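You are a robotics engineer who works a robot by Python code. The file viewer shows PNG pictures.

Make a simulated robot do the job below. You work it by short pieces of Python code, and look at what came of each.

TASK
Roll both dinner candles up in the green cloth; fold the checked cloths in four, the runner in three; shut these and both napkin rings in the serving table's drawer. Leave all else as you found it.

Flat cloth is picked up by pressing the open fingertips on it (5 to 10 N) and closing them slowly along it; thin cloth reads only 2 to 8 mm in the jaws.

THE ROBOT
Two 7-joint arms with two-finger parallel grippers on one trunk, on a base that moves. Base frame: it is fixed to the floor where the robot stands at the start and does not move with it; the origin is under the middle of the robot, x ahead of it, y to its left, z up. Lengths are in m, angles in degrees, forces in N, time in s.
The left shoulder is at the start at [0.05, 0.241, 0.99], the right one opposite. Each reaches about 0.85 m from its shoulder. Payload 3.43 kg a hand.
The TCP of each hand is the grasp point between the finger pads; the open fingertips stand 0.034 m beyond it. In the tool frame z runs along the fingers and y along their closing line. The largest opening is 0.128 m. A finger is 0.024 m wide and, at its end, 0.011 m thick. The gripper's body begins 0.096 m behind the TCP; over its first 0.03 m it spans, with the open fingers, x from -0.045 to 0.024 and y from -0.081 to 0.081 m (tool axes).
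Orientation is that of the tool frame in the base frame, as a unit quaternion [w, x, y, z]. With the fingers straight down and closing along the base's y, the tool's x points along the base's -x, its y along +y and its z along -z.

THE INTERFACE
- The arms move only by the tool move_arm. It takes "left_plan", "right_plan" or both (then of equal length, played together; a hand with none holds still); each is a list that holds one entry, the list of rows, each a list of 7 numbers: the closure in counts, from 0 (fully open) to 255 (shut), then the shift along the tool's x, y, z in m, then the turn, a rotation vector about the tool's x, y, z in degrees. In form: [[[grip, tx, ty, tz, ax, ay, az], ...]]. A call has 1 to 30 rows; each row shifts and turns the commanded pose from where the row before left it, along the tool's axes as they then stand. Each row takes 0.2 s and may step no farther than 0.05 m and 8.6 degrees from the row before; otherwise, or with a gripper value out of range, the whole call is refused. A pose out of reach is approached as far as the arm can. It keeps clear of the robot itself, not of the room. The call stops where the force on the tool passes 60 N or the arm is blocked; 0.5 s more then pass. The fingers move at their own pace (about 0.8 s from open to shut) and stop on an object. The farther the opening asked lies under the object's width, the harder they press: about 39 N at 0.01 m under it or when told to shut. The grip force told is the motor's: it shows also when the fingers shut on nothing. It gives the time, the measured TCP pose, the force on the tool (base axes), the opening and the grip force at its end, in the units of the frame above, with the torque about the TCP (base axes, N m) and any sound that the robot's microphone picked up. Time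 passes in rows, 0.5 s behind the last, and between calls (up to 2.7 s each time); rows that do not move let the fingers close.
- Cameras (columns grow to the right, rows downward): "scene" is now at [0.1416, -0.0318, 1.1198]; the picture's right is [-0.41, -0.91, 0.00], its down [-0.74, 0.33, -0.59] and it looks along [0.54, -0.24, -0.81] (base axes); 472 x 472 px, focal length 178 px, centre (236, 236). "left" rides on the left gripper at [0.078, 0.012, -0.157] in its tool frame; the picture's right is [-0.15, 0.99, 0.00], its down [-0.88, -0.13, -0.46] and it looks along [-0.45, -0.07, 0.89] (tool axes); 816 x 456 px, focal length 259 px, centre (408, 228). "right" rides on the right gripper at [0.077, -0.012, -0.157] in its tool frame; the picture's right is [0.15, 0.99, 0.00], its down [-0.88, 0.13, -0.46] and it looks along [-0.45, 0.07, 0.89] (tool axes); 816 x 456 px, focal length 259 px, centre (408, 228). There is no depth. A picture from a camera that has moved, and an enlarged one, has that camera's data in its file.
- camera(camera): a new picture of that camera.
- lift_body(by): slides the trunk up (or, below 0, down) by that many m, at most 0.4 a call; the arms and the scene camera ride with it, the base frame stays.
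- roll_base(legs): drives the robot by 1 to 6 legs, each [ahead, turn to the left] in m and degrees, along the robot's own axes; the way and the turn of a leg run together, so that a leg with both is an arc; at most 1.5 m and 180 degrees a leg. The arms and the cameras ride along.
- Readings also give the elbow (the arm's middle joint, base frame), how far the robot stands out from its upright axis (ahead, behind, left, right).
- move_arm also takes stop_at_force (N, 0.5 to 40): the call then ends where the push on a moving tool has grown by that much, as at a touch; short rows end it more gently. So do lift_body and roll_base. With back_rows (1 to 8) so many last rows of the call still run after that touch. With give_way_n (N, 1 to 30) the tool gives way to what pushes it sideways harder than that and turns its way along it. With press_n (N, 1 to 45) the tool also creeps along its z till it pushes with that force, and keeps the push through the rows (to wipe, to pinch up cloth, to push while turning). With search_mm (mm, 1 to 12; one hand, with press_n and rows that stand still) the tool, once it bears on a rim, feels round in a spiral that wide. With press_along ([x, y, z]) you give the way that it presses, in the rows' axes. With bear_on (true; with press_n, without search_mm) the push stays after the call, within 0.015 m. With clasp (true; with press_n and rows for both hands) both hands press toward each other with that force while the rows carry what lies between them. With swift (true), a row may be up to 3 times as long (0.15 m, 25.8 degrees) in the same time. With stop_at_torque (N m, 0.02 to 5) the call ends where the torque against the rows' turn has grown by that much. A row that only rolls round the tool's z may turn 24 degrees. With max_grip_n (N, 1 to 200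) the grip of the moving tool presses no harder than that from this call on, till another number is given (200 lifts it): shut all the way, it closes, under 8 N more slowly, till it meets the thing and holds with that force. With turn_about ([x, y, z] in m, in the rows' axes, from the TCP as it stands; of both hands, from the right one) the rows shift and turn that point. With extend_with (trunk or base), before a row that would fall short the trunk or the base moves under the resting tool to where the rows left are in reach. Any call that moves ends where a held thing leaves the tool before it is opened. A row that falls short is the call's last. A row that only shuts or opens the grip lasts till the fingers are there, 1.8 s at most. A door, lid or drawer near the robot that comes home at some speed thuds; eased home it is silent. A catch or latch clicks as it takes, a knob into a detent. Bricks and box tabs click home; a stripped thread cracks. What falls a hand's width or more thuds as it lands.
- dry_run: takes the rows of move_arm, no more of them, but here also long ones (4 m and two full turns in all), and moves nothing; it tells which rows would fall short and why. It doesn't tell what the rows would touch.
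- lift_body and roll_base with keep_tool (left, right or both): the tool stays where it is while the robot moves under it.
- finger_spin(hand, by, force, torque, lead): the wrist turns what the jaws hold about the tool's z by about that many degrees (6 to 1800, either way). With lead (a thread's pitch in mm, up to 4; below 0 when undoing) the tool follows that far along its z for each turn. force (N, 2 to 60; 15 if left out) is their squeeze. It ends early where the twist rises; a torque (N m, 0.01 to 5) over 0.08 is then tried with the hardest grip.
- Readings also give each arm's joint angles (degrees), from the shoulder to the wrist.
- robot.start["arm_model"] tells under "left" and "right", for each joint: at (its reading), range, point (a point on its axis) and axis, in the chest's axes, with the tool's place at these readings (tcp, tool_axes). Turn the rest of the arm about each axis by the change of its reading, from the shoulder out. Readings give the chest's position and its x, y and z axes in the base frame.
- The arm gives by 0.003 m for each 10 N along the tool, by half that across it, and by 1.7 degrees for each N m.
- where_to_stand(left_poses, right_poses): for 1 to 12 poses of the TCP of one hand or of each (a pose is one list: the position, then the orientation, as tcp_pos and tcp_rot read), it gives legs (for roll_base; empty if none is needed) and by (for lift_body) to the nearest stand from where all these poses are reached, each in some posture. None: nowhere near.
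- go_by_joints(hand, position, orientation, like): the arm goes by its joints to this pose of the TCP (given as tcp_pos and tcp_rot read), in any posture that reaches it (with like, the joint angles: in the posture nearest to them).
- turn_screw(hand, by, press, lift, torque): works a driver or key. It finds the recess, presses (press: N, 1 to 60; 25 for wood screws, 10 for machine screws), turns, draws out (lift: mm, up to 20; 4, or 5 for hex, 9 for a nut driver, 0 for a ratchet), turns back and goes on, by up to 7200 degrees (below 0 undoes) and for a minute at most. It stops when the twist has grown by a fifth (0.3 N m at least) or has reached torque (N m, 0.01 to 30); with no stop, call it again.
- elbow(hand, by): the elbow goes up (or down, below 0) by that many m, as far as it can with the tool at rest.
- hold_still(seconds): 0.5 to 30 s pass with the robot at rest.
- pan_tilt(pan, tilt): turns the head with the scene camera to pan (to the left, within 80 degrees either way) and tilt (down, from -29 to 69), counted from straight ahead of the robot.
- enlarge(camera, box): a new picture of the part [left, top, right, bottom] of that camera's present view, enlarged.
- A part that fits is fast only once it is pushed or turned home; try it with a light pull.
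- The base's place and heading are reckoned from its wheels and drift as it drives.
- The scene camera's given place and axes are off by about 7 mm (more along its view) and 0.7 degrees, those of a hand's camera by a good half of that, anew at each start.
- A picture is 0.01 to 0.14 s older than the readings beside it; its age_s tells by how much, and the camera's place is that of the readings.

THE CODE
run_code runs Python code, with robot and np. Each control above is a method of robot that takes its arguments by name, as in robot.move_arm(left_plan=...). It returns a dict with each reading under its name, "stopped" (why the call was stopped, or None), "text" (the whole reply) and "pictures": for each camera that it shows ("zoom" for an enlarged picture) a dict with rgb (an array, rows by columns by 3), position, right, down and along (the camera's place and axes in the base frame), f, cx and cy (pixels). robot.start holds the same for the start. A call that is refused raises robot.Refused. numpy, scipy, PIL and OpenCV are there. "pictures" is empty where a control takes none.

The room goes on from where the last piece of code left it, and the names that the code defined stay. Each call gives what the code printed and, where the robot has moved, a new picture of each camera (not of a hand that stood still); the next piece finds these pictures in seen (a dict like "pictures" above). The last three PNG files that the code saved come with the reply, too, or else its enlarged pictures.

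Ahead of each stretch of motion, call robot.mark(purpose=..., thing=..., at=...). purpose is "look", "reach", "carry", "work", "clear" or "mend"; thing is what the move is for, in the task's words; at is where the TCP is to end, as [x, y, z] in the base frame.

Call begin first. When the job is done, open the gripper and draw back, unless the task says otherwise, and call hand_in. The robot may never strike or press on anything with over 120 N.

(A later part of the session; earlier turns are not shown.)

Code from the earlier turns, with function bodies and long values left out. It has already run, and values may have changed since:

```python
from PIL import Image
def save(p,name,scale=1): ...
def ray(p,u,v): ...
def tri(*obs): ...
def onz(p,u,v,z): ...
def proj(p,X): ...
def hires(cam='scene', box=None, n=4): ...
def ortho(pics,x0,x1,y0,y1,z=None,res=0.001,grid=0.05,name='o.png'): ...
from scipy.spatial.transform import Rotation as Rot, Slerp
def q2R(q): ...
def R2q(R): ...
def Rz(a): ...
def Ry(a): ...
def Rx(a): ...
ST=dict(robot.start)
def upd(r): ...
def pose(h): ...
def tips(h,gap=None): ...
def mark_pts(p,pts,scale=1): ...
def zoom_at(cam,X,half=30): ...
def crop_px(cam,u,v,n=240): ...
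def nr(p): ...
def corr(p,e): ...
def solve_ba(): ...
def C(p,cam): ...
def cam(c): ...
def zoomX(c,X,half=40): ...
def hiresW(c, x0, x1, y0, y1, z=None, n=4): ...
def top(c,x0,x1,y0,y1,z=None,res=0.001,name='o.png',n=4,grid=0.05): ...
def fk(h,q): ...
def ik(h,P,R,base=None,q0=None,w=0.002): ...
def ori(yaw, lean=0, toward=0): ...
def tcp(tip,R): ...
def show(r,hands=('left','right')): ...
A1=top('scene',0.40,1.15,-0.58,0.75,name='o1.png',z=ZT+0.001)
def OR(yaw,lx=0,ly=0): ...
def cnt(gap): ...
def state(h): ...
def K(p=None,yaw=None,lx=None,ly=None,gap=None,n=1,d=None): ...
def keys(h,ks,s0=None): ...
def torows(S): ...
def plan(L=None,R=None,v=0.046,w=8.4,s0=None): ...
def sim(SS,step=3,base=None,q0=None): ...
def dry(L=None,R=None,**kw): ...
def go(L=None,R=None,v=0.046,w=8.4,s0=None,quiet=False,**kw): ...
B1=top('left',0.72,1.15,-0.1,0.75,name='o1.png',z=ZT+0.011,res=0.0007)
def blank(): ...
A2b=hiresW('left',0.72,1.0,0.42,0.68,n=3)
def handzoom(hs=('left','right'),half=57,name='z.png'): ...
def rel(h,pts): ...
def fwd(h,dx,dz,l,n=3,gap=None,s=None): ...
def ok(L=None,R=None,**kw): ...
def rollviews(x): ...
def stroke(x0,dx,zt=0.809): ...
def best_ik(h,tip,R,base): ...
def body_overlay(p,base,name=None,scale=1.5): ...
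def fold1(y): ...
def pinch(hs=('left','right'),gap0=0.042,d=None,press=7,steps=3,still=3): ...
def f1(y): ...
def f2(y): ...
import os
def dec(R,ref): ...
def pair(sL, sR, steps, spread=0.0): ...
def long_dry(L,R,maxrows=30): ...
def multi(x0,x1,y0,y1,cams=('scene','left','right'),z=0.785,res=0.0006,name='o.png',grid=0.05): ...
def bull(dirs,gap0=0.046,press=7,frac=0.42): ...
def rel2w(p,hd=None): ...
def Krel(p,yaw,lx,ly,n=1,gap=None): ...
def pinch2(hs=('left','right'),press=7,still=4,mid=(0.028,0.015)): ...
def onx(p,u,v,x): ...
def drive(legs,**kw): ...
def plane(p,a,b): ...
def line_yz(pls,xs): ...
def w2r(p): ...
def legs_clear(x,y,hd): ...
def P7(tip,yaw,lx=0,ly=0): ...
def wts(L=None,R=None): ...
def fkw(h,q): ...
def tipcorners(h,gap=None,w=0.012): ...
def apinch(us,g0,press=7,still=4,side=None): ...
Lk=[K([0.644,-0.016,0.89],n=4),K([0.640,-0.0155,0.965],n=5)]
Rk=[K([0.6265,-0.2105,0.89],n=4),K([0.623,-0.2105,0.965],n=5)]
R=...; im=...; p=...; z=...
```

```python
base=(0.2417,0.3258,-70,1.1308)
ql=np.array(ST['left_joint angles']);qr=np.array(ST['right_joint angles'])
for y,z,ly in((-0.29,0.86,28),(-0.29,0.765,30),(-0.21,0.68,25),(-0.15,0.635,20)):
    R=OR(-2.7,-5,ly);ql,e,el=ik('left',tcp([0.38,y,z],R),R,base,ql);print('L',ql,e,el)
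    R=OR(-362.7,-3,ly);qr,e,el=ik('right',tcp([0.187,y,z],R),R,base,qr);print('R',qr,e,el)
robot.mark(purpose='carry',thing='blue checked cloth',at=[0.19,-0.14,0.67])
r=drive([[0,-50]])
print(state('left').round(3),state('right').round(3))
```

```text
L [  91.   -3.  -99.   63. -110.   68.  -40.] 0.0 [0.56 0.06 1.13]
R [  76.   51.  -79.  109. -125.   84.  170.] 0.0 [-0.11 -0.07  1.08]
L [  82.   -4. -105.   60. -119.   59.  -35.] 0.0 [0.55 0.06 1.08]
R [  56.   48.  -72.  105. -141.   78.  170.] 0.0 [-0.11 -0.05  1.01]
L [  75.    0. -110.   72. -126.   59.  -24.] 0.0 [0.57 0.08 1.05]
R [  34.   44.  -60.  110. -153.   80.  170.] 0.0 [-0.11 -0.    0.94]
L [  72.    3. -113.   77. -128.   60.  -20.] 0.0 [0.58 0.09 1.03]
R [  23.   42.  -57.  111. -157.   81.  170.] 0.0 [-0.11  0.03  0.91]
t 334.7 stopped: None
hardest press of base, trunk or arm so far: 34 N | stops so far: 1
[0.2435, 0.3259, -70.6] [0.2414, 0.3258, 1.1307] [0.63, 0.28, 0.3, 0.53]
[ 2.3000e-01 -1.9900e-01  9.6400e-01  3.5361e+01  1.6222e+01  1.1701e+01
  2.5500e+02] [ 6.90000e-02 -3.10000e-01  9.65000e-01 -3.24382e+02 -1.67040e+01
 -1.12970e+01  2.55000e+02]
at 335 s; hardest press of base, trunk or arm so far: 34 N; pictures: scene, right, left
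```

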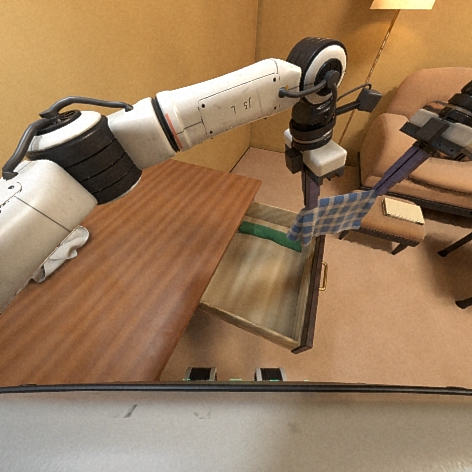

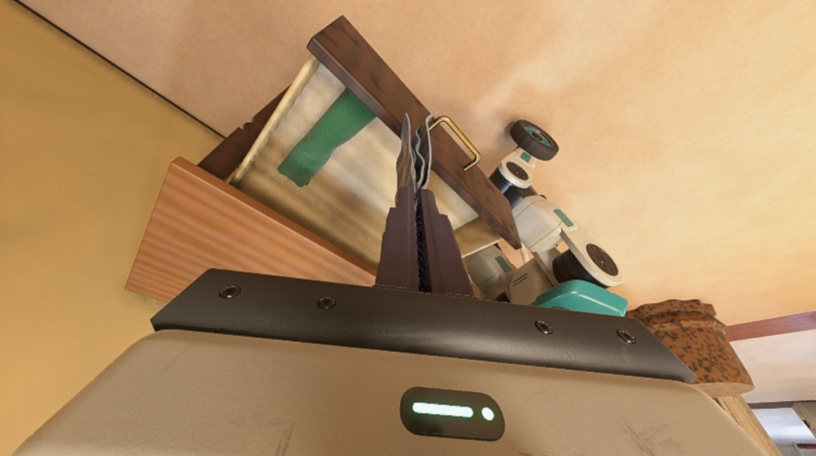

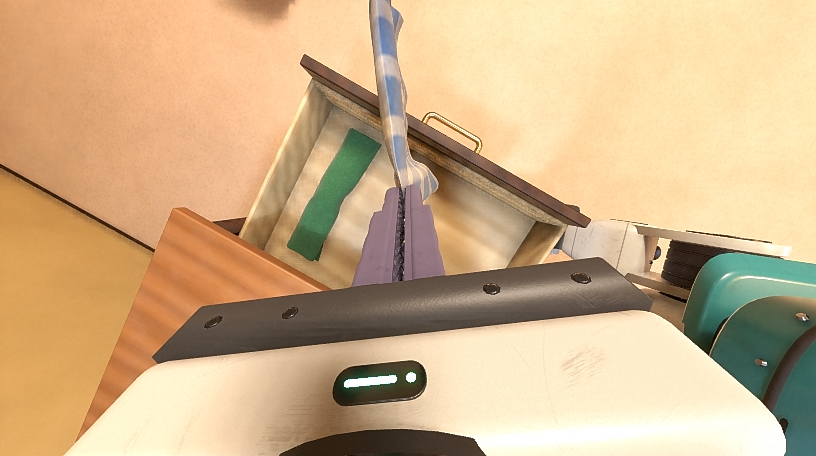

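```python
multi(0.08,0.5,-0.48,0.12,cams=('scene','left'),z=0.752,res=0.0008)
def spine(c,ang,L=0.1955):
    u=np.array([np.cos(np.radians(ang)),np.sin(np.radians(ang)),0]);return np.array(c)+u*L/2,np.array(c)-u*L/2
def lay(steps,L=0.1955,yl=0,yr=-360):
    # steps: centre, spine angle, lean toward the spine's left normal, outward lean left, outward lean right, rows
    A=[];B=[]
    for c,ang,ln,ol,orr,n in steps:
        pl,pr=spine(c,ang,L);u=np.array([np.cos(np.radians(ang)),np.sin(np.radians(ang))]);v=np.array([-u[1],u[0]])
        for out,p,o,y0 in((A,pl,ol,yl),(B,pr,-orr,yr)):
            ax=np.r_[u,0];vv=np.r_[v,0]
            R=Rot.from_rotvec(-ax*np.radians(ln)).as_matrix()@Rot.from_rotvec(vv*np.radians(o)).as_matrix()@OR(ang+y0)
            y,lx,ly=dec(R,ang+y0);out.append(K(p,yaw=y,lx=lx,ly=ly,n=n))
    return A,B
sl,sr=state('left'),state('right');print(np.linalg.norm(sl[:3]-sr[:3]),np.degrees(np.arctan2(*(sl-sr)[[1,0]])))
A,B=lay([([0.23,-0.275,0.95],14,10,12,14,3),([0.284,-0.288,0.87],-2.7,22,0,5,4),([0.284,-0.288,0.768],-2.7,24,-3,4,3),([0.286,-0.22,0.69],-2.7,22,-4,4,3),([0.289,-0.15,0.636],-2.7,20,-4,4,3)])
SS=long_dry(A,B);sim(SS,4)
```

```text
0.19583823033648495 34.46703709379243
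[4 4 3 3 3] idx [1, 2, 3, 4, 5, 6, 7, 8, 9, 10, 11, 12, 13, 14, 15, 16, 17]
every row is in reach
left 4 [ 0.325 -0.251  0.95 ] [13.  9. 12.] [ 95  -7 -81  50 -92  84 -39] 0.0 [0.53 0.05 1.16]
left 8 [ 0.382 -0.293  0.87 ] [-3.  1. 22.] [  89   -2  -91   55 -104   71  -52] 0.0 [0.56 0.06 1.13]
left 12 [ 0.382 -0.28   0.739] [-2. -2. 24.] [  78   -4 -100   54 -114   60  -44] 0.0 [0.54 0.06 1.06]
left 16 [ 0.386 -0.178  0.651] [-2. -3. 21.] [  71    5 -108   75 -126   60  -26] 0.0 [0.59 0.09 1.02]
left 17 [ 0.387 -0.155  0.636] [-2. -3. 20.] [  70    7 -109   78 -129   60  -22] 0.0 [0.6  0.09 1.02]
right 4 [ 0.135 -0.299  0.95 ] [-345.  -16.    6.] [102  57 -94  85 -78  81 122] 0.0 [-0.15 -0.05  1.17]
right 8 [ 0.186 -0.283  0.87 ] [-362.   -4.   22.] [  97   50 -101  105 -108   74  169] 0.0 [-0.11 -0.08  1.15]
right 12 [ 0.187 -0.271  0.739] [-362.   -3.   24.] [  62   48  -80  102 -133   74  170] 0.0 [-0.11 -0.06  1.03]
right 16 [ 0.19  -0.169  0.651] [-362.   -3.   21.] [  30   42  -61  110 -154   81  170] 0.0 [-0.11  0.01  0.93]
right 17 [ 0.191 -0.145  0.636] [-362.   -3.   20.] [  24   41  -58  111 -158   81  170] 0.0 [-0.11  0.03  0.91]
at 336 s; hardest press of base, trunk or arm so far: 34 N; pictures: scene, o.png
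```

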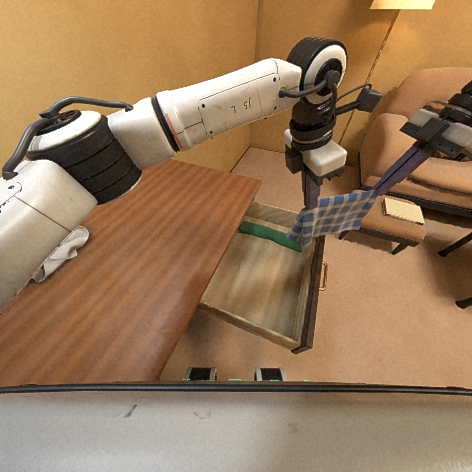

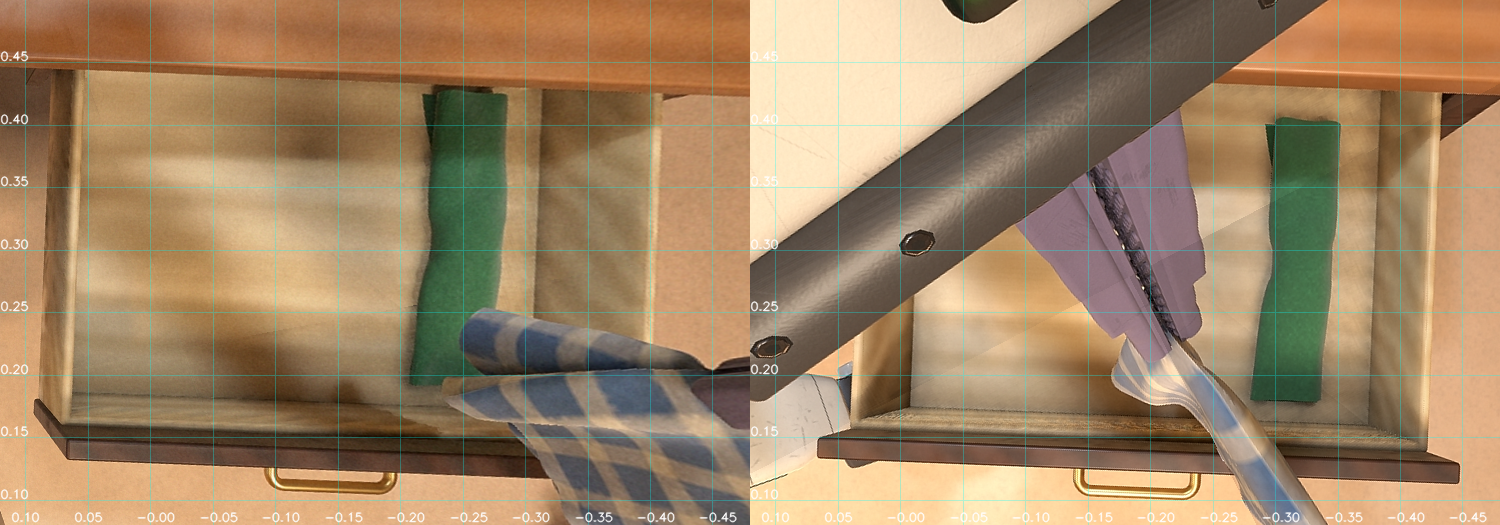

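```python
A,B=lay([([0.232,-0.272,0.955],14,10,12,14,4),([0.284,-0.284,0.895],-2.7,20,2,6,4),([0.285,-0.286,0.785],-2.7,22,0,5,5)])
if ok(A,B):
    go(A,B)
    save(zoomX('scene',[0.29,-0.25,0.70],55),'s.png',2)
```

```text
t 339.0 stopped: None
left tip [ 0.3827 -0.2911  0.7852] z [-0.02 -0.38 -0.93] F [-0.7, 0.2, -0.6] gap 0.0033 gf 39.1 q [81, -3, -94, 52, -109, 64, -52]
right tip [ 0.1883 -0.2812  0.7849] z [ 0.07 -0.38 -0.92] F [0.3, 0.1, -0.2] gap 0.0033 gf 9.4 q [84, 49, -100, 102, -119, 68, 172]
left joints allow a turn about the tool's z of: [120.0, -240.0] | right joints allow a turn about the tool's z of: [0.0, -350.0] | hardest press of base, trunk or arm so far: 34 N | stops so far: 1
  err left [ 0.  -0.5  0.2 -0.1  0.2  0.1] rows 13
  err right [ 0.9  0.2 -0.1  0.1 -0.2 -0.1] rows 13
at 340 s; hardest press of base, trunk or arm so far: 34 N; pictures: scene, right, left, s.png
```

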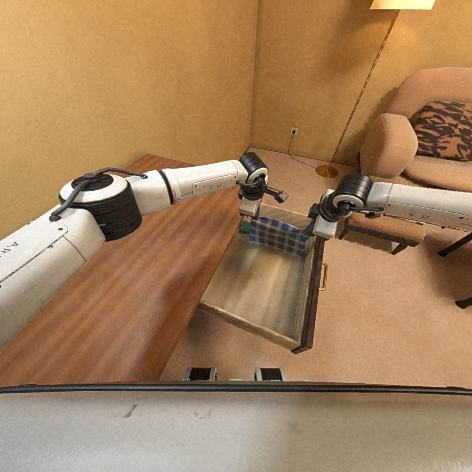

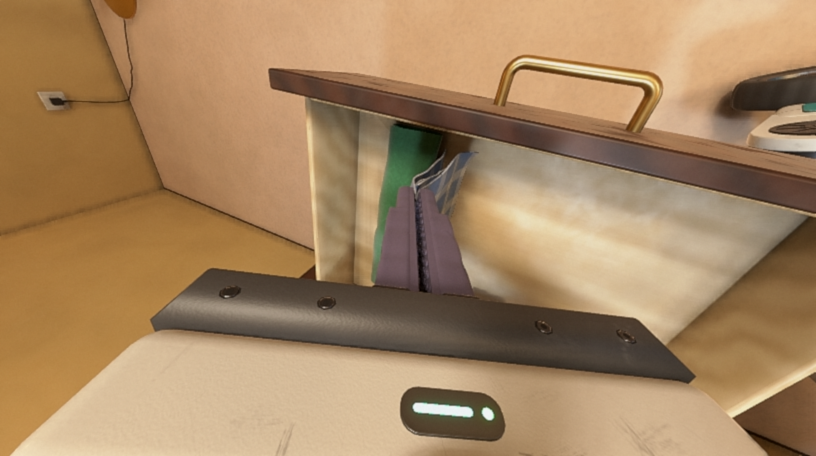

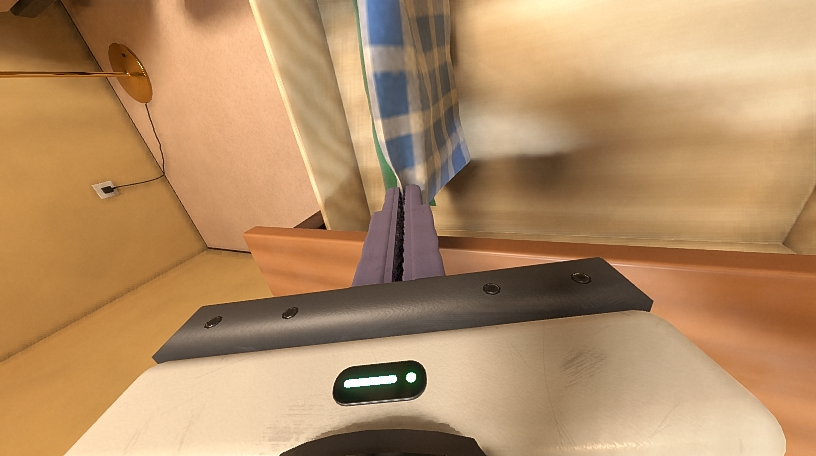

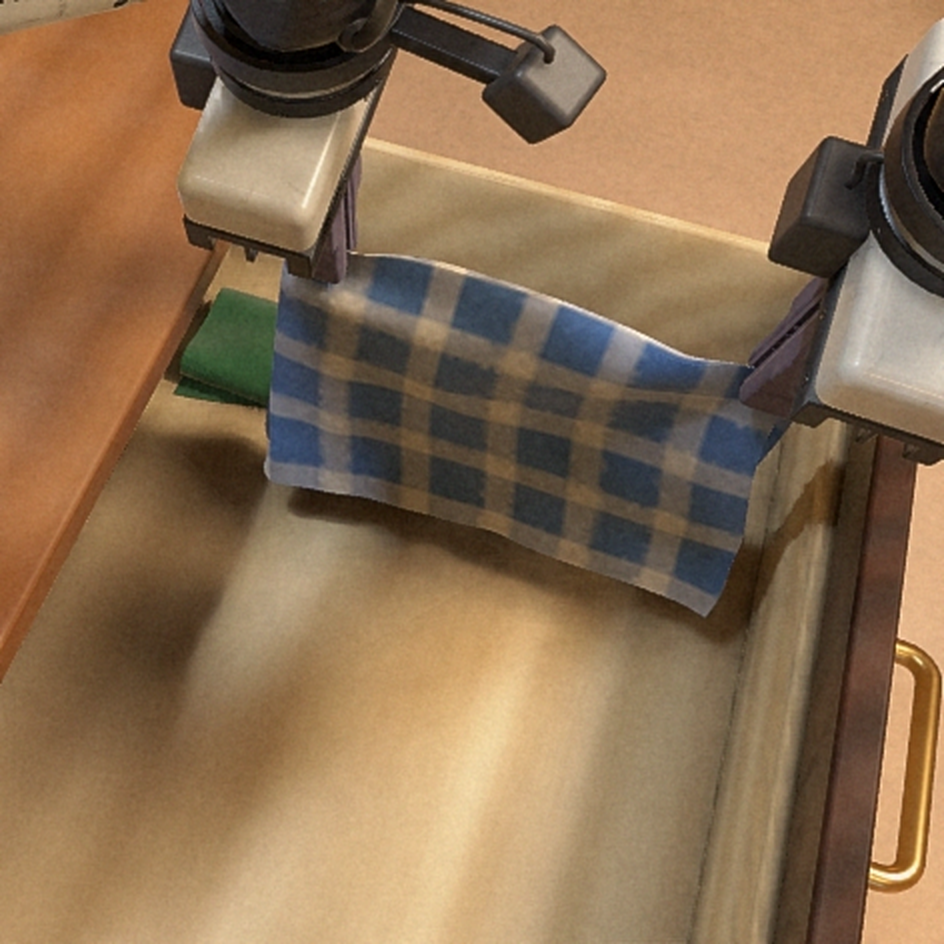

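```python
zs=zoomX('scene',[0.29,-0.25,0.70],55);cl=cam('left');cr=cam('right')
print(tri((zs,354,307.5),(cr,477,153)),tri((zs,134,239),(cl,470,158)))
zr=zoomX('right',[0.18,-0.28,0.68],70);save(zr,'r.png',1.5)
for u,v in((442,157),(460,154)):
    o,d=ray(cr,u,v);print((o+d*(0.64-o[2])/d[2]).round(3))
```

```text
(array([ 0.1732, -0.2584,  0.6485]), array([0.0017, 0.0017])) (array([ 0.3886, -0.2644,  0.6461]), array([0.0011, 0.0011]))
[ 0.19  -0.301  0.64 ]
[ 0.182 -0.28   0.64 ]
at 340 s; hardest press of base, trunk or arm so far: 34 N; pictures: r.png
```

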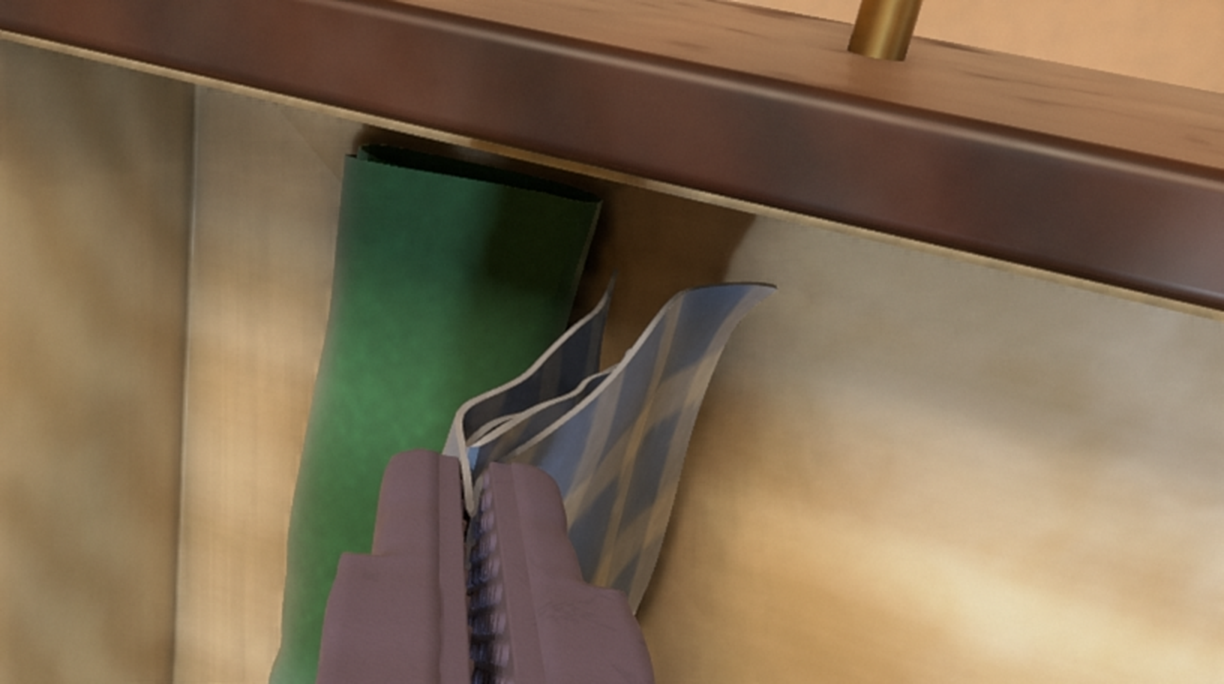

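```python
A,B=lay([([0.285,-0.288,0.765],-2.7,22,0,5,2),([0.286,-0.260,0.748],-2.7,22,-1,5,2),([0.288,-0.218,0.721],-2.7,21,-2,4,2),([0.290,-0.172,0.675],-2.7,19,-3,4,3),([0.291,-0.138,0.636],-2.7,17,-4,4,3)])
if ok(A,B):
    go(A,B)
    save(zoomX('scene',[0.29,-0.2,0.63],55),'s.png',2)
    save(zoomX('right',[0.2,-0.2,0.62],130),'r.png',1.3);save(zoomX('left',[0.33,-0.2,0.62],150),'l.png',1.3)
```

```text
t 342.5 stopped: None
left tip [ 0.3885 -0.1417  0.6367] z [ 0.06 -0.29 -0.95] F [-1.4, -0.5, 0.1] gap 0.0033 gf 38.5 q [69, 7, -107, 79, -127, 63, -25]
right tip [ 0.1933 -0.134   0.6359] z [ 0.06 -0.3  -0.95] F [1.7, -0.4, -0.8] gap 0.0033 gf 9.3 q [28, 42, -62, 111, -153, 81, 173]
left joints allow a turn about the tool's z of: [160.0, -230.0] | right joints allow a turn about the tool's z of: [20.0, -360.0] | hardest press of base, trunk or arm so far: 34 N | stops so far: 1
  err left [-0.1  0.9  0.7  0.1 -0.3 -0.2] rows 12
  err right [-0.  -0.6 -0.1 -0.4 -0.   0.1] rows 12
at 343 s; hardest press of base, trunk or arm so far: 34 N; pictures: scene, right, left, s.png, r.png, l.png
```

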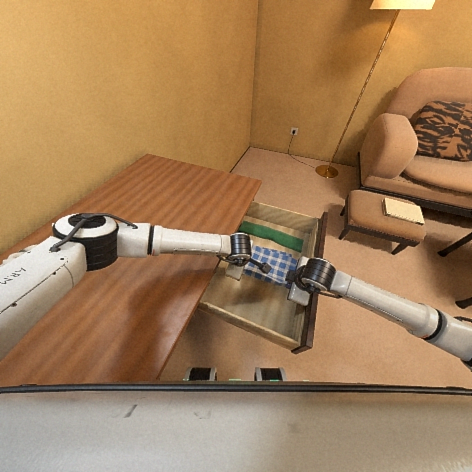

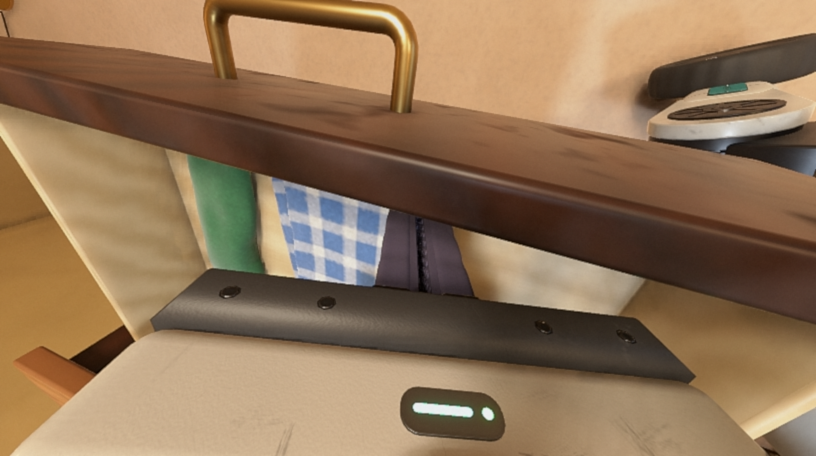

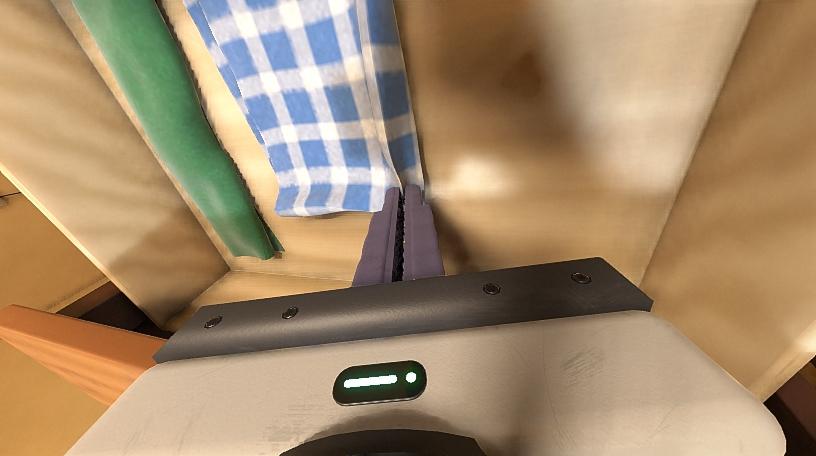

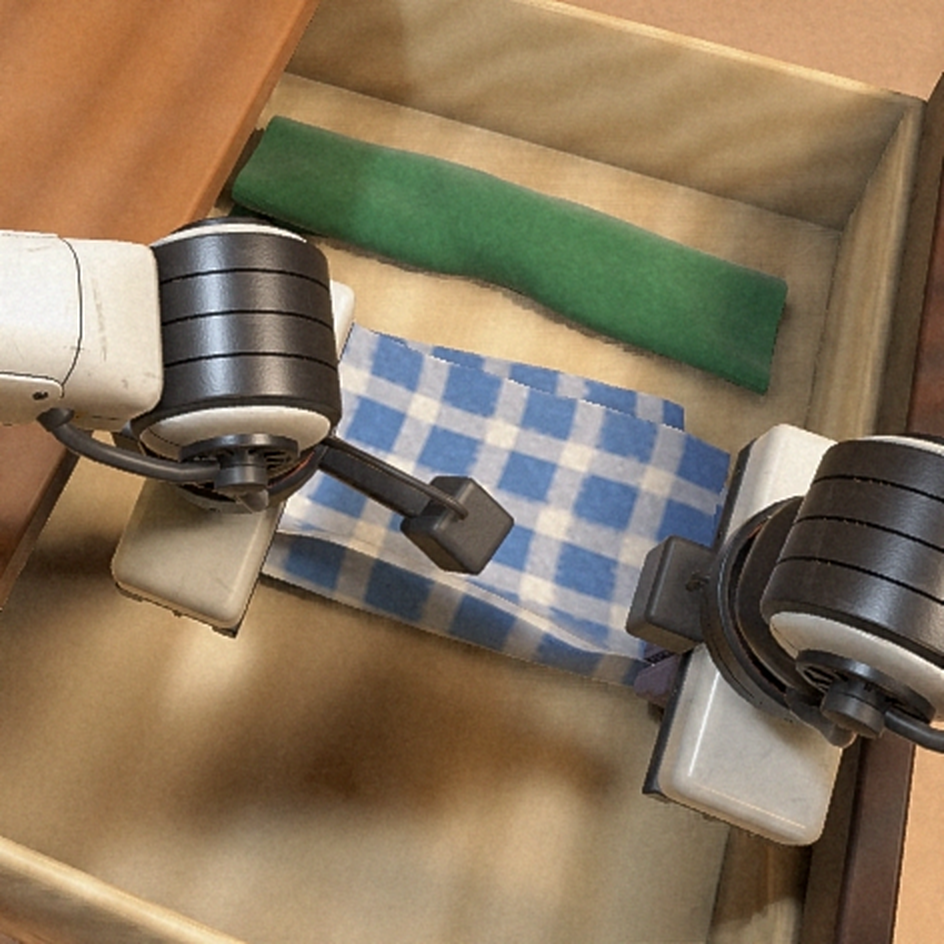

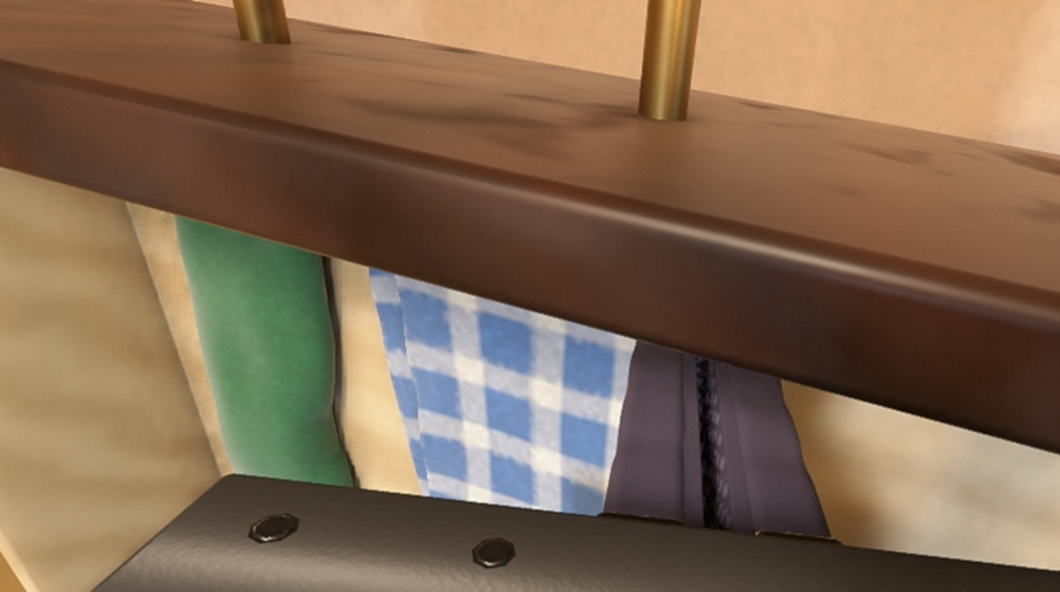

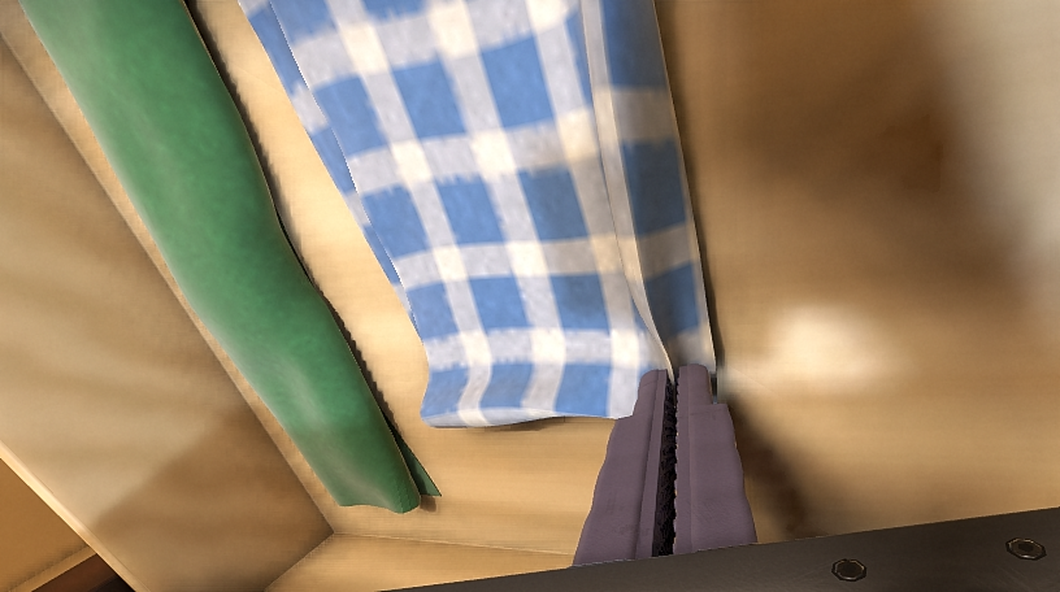

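```python
A,B=lay([([0.292,-0.116,0.630],-2.7,18,-4,3.5,3)])
if ok(A,B):
    go(A,B)
    save(zoomX('scene',[0.29,-0.18,0.63],55),'s.png',2)
    save(zoomX('left',[0.33,-0.18,0.62],150),'l.png',1.3)
```

```text
t 343.7 stopped: None
left tip [ 0.3895 -0.1205  0.6295] z [ 0.06 -0.31 -0.95] F [-1.1, -0.6, 1.9] gap 0.0033 gf 39.1 q [68, 10, -109, 85, -131, 63, -20]
right tip [ 0.194  -0.1123  0.6297] z [ 0.04 -0.31 -0.95] F [2.0, -2.0, -0.4] gap 0.0033 gf 9.2 q [22, 40, -60, 114, -159, 84, 172]
left joints allow a turn about the tool's z of: [170.0, -220.0] | right joints allow a turn about the tool's z of: [10.0, -360.0] | hardest press of base, trunk or arm so far: 34 N | stops so far: 1
  err left [-0.2  0.1 -0.5  0.1 -0.2  0.1] rows 3
  err right [-0.3 -0.9 -0.3  0.4  0.1  0.1] rows 3
at 344 s; hardest press of base, trunk or arm so far: 34 N; pictures: scene, right, left, s.png, l.png
```

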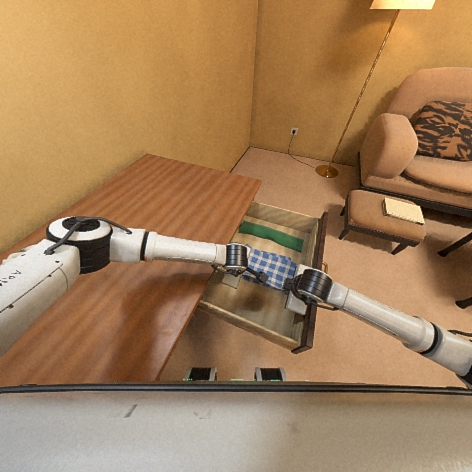

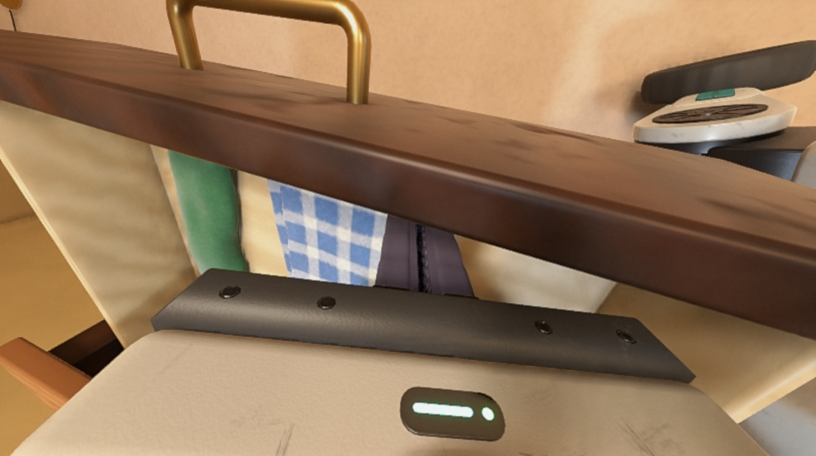

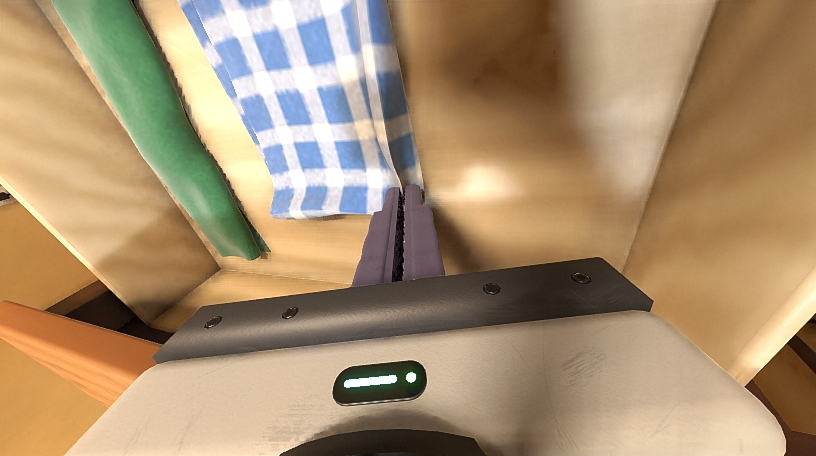

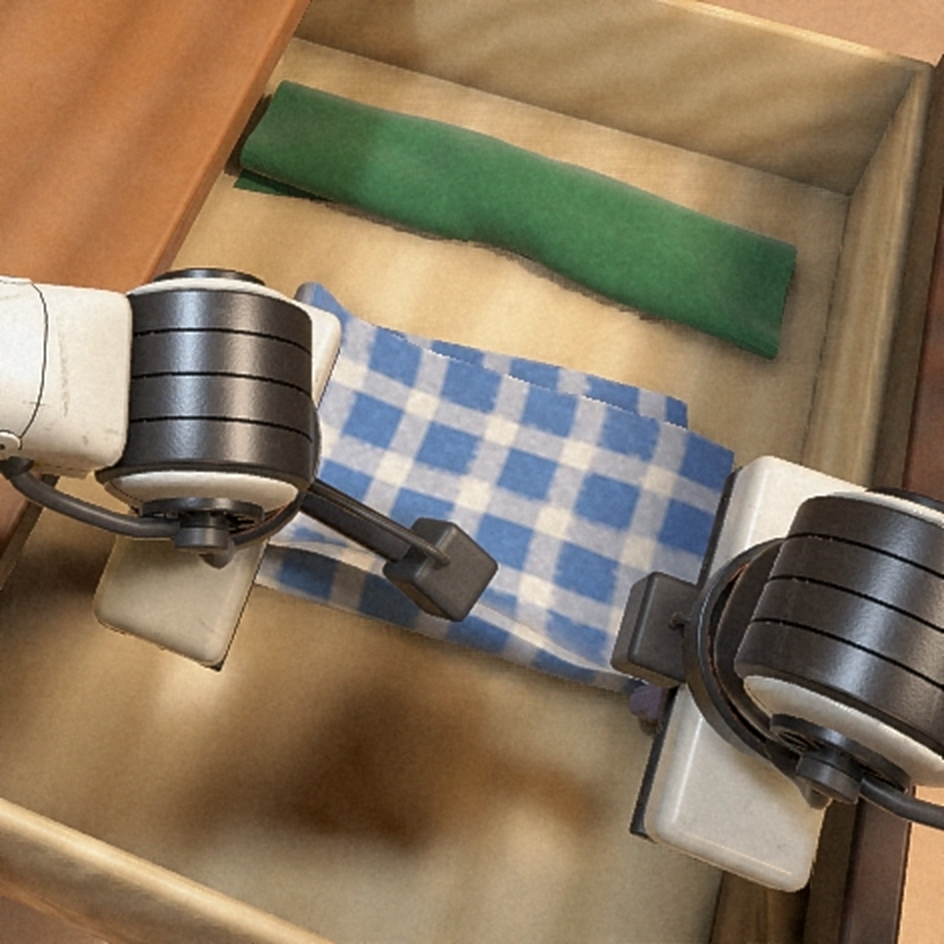

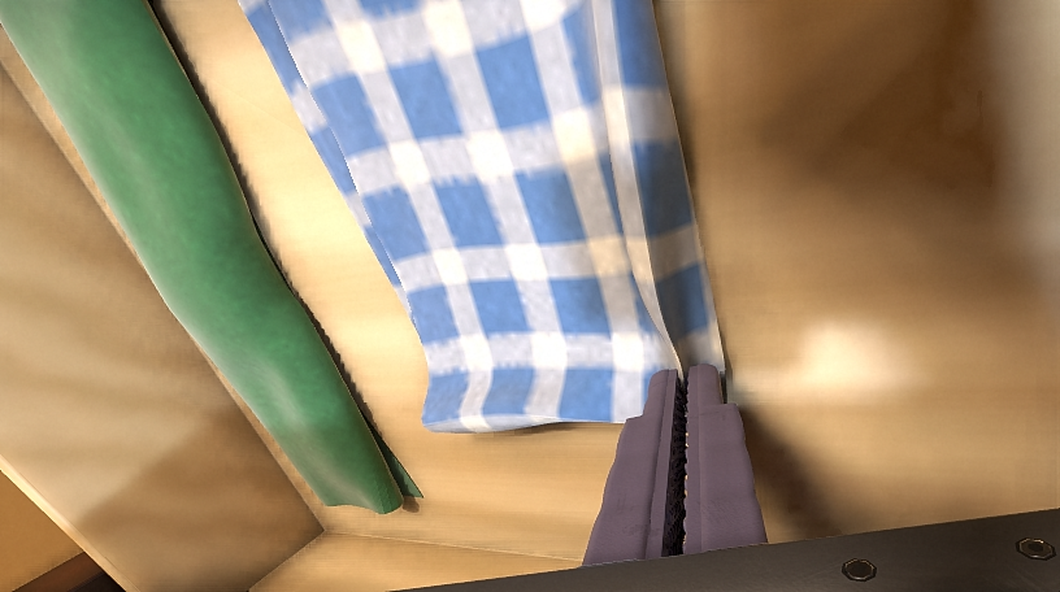

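```python
robot.mark(purpose='clear',thing='blue checked cloth',at=[0.52,-0.02,1.0])
Lk=[K(d=[0,0.003,0.002],gap=0.03,n=2),K(n=1),K(d=[-0.004,0.014,0.045],n=2),K([0.385,-0.085,0.80],lx=0,ly=12,n=3),K([0.44,-0.05,0.93],yaw=8,ly=6,n=3),K([0.53,-0.02,0.97],yaw=20,lx=0,ly=0,gap=0.04,n=3)]
Rk=[K(d=[0,0.003,0.002],gap=0.03,n=2),K(n=1),K(d=[0.002,0.014,0.045],n=2),K([0.195,-0.09,0.80],yaw=-352,lx=-4,ly=8,n=3),K([0.17,-0.11,0.93],yaw=-325,ly=3,n=3),K([0.16,-0.13,0.97],yaw=-300,lx=0,ly=0,gap=0.04,n=3)]
if ok(Lk,Rk):
    go(Lk,Rk)
    multi(0.14,0.47,-0.44,0.06,cams=('scene','right'),z=0.62,res=0.0006)
    save(zoomX('scene',[0.29,-0.18,0.63],50),'s.png',2)
```

```text
t 347.4 stopped: None
left tip [ 0.5319 -0.0217  0.9708] z [-0.  0. -1.] F [0.2, -0.9, -0.5] gap 0.0403 gf 0.0 q [99, 40, -81, 106, -79, 102, -21]
right tip [ 0.1601 -0.1291  0.9703] z [-0.  0. -1.] F [0.1, 0.2, -1.4] gap 0.0403 gf 0.0 q [90, 51, -69, 113, -81, 110, 113]
left joints allow a turn about the tool's z of: [150.0, -200.0] | right joints allow a turn about the tool's z of: [60.0, -280.0] | hardest press of base, trunk or arm so far: 34 N | stops so far: 1
  err left [ 1.9 -1.7  0.8 -0.1  0.2 -0.2] rows 16
  err right [ 0.1  0.9  0.3  0.1  0.2 -0.1] rows 16
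at 347 s; hardest press of base, trunk or arm so far: 34 N; pictures: scene, right, left, o.png, s.png
```

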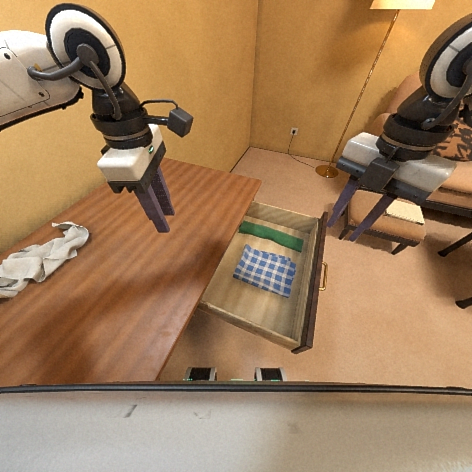

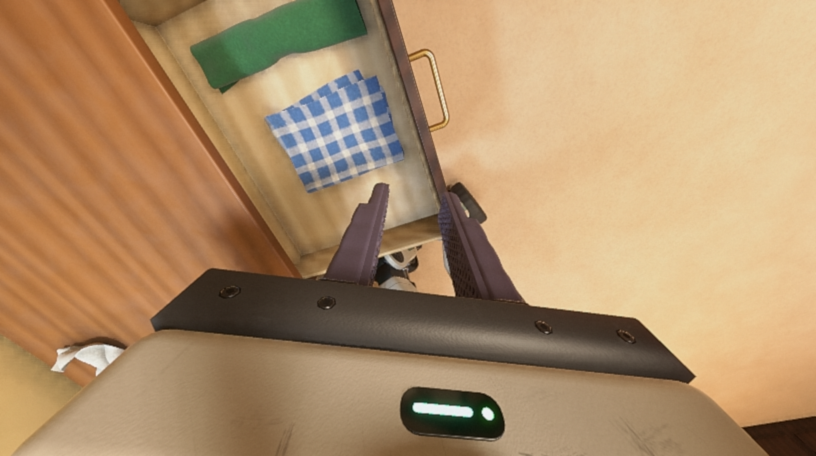

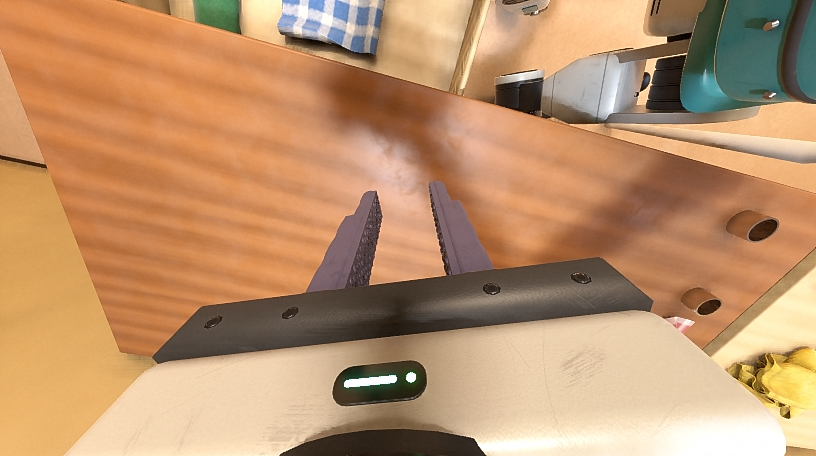

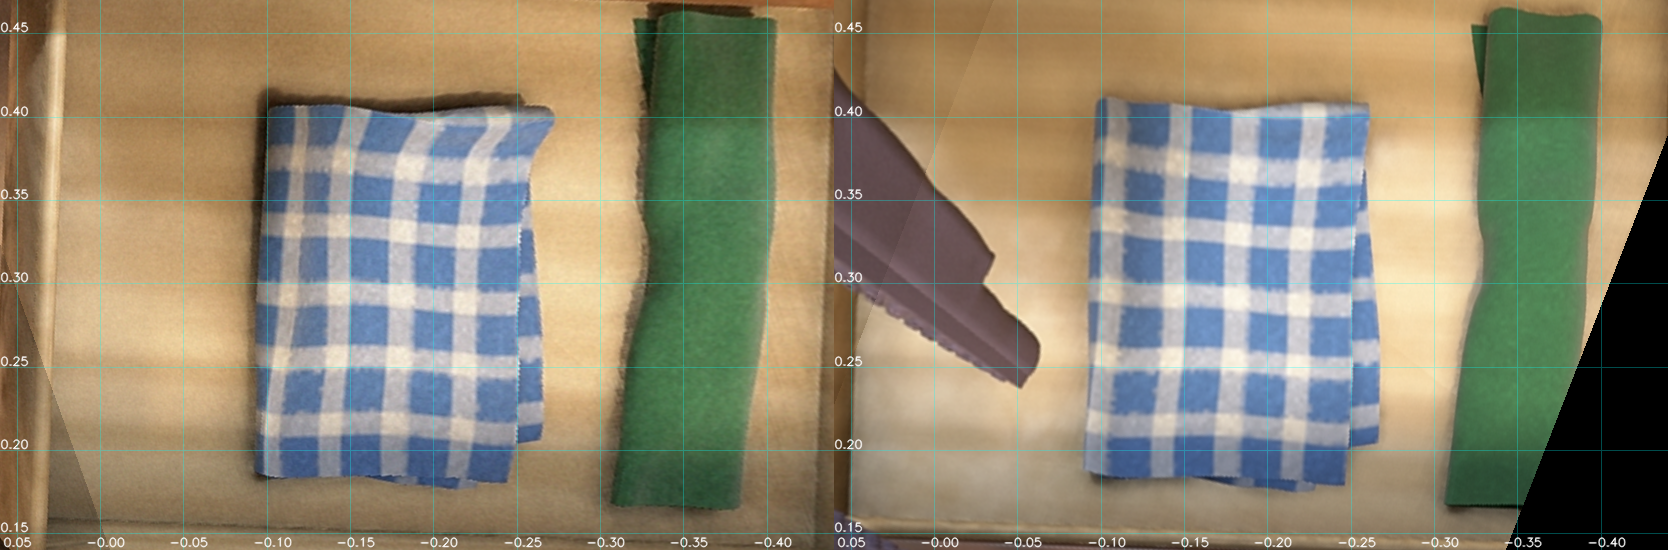

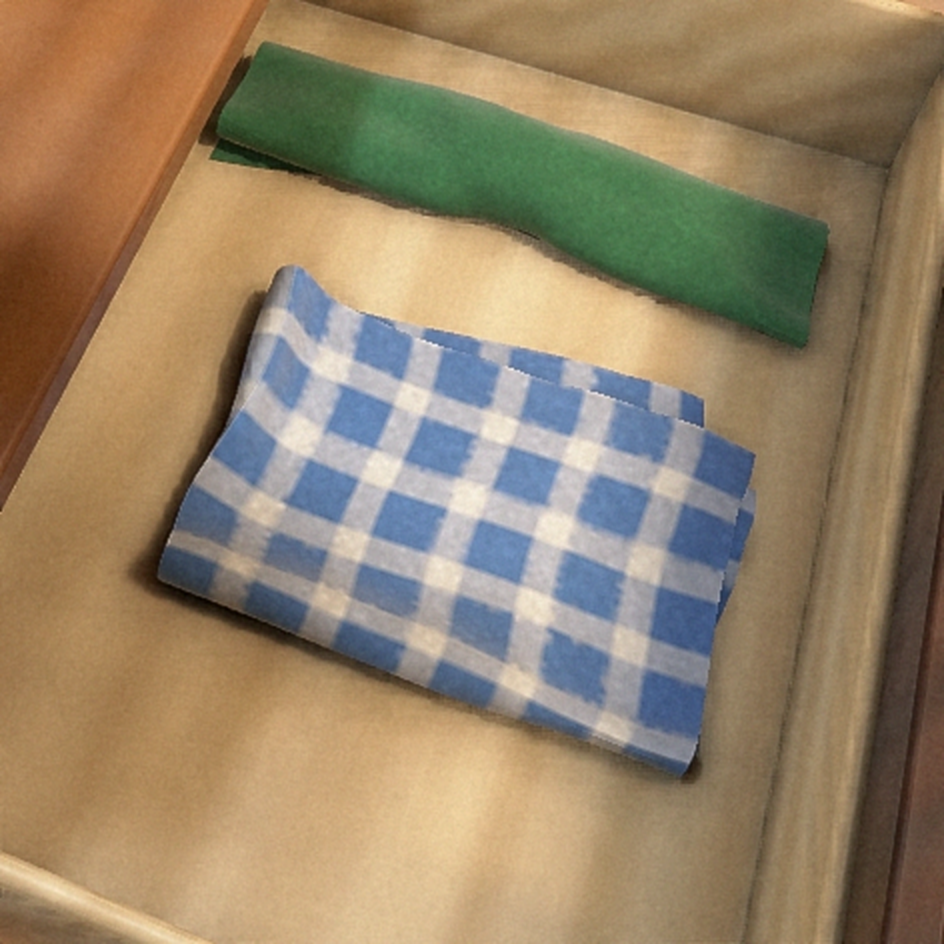

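```python
ims=[]
for P_ in(A1,A2b,B1):
    ims.append(ortho(P_,0.70,1.02,0.40,0.70,z=0.79,res=0.0005,name='tmp_.png'));ims[-1]=np.asarray(Image.open('tmp_.png'))
os.remove('tmp_.png')
Image.fromarray(np.hstack(ims)).save('o.png')
save(A2b[0],'l.png')
```

```text
at 347 s; hardest press of base, trunk or arm so far: 34 N; pictures: o.png, l.png
```

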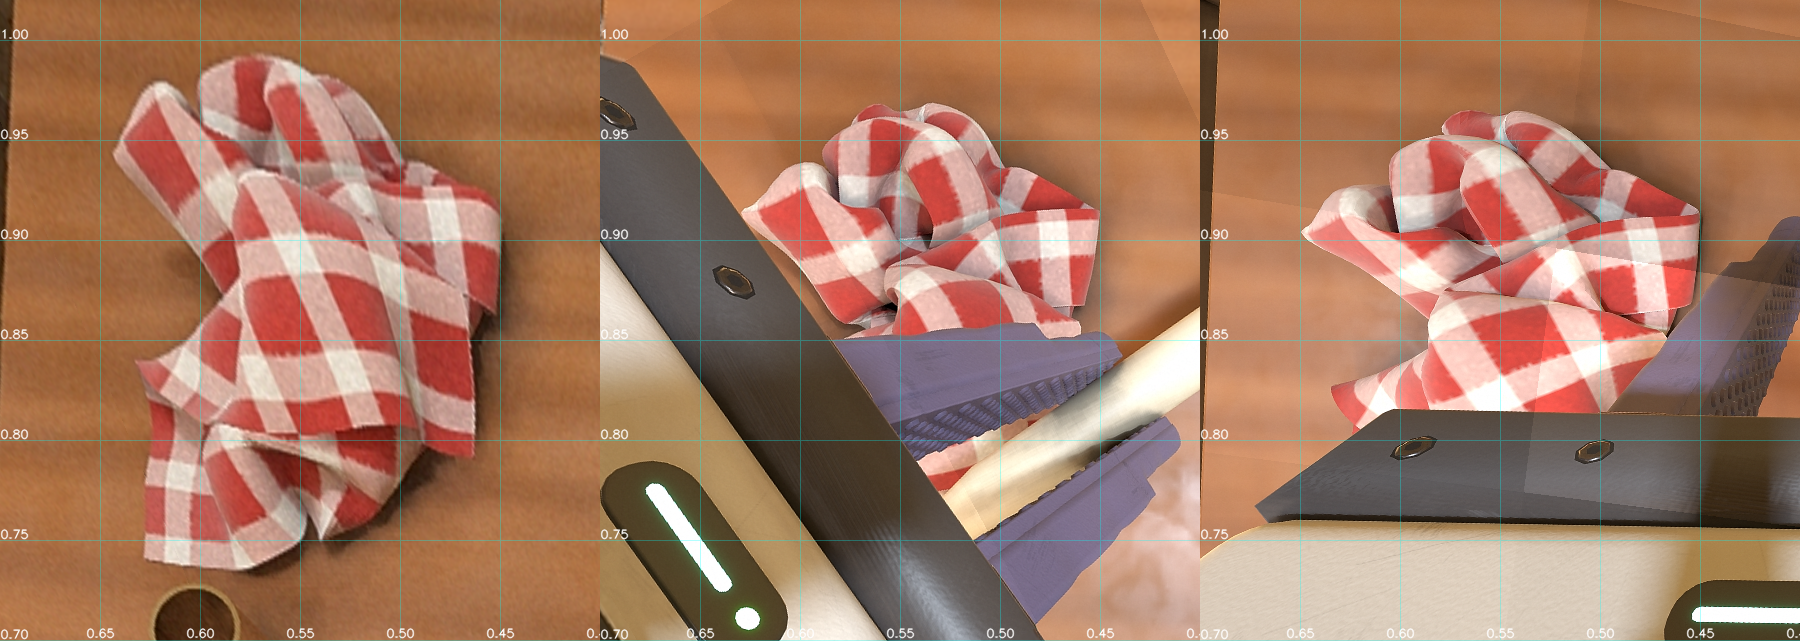

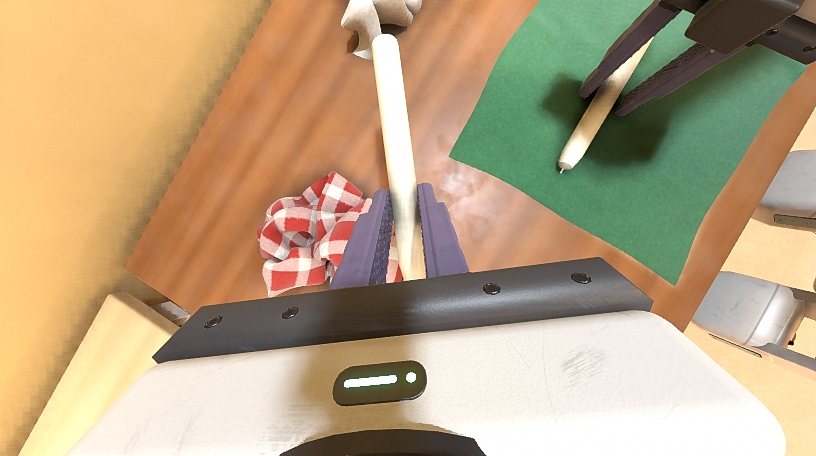

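```python
robot.mark(purpose='reach',thing='red checked cloth',at=[0.745,0.62,0.815])
r=drive([[0,91]])
print(state('left').round(3),state('right').round(3))
multi(0.66,1.02,0.40,0.72,cams=('scene','left'),z=0.785,res=0.0005)
```

```text
t 351.6 stopped: None
hardest press of base, trunk or arm so far: 34 N | stops so far: 1
[0.2398, 0.3257, 22.3] [0.2416, 0.3259, 1.1304] [0.49, 0.28, 0.49, 0.54]
[5.73000e-01 6.35000e-01 9.70000e-01 1.12842e+02 6.30000e-02 9.50000e-02
 1.75000e+02] [ 7.0000e-01  2.6900e-01  9.7000e-01 -2.0696e+02  1.9200e-01  3.0800e-01
  1.7500e+02]
at 352 s; hardest press of base, trunk or arm so far: 34 N; pictures: scene, right, left, o.png
```

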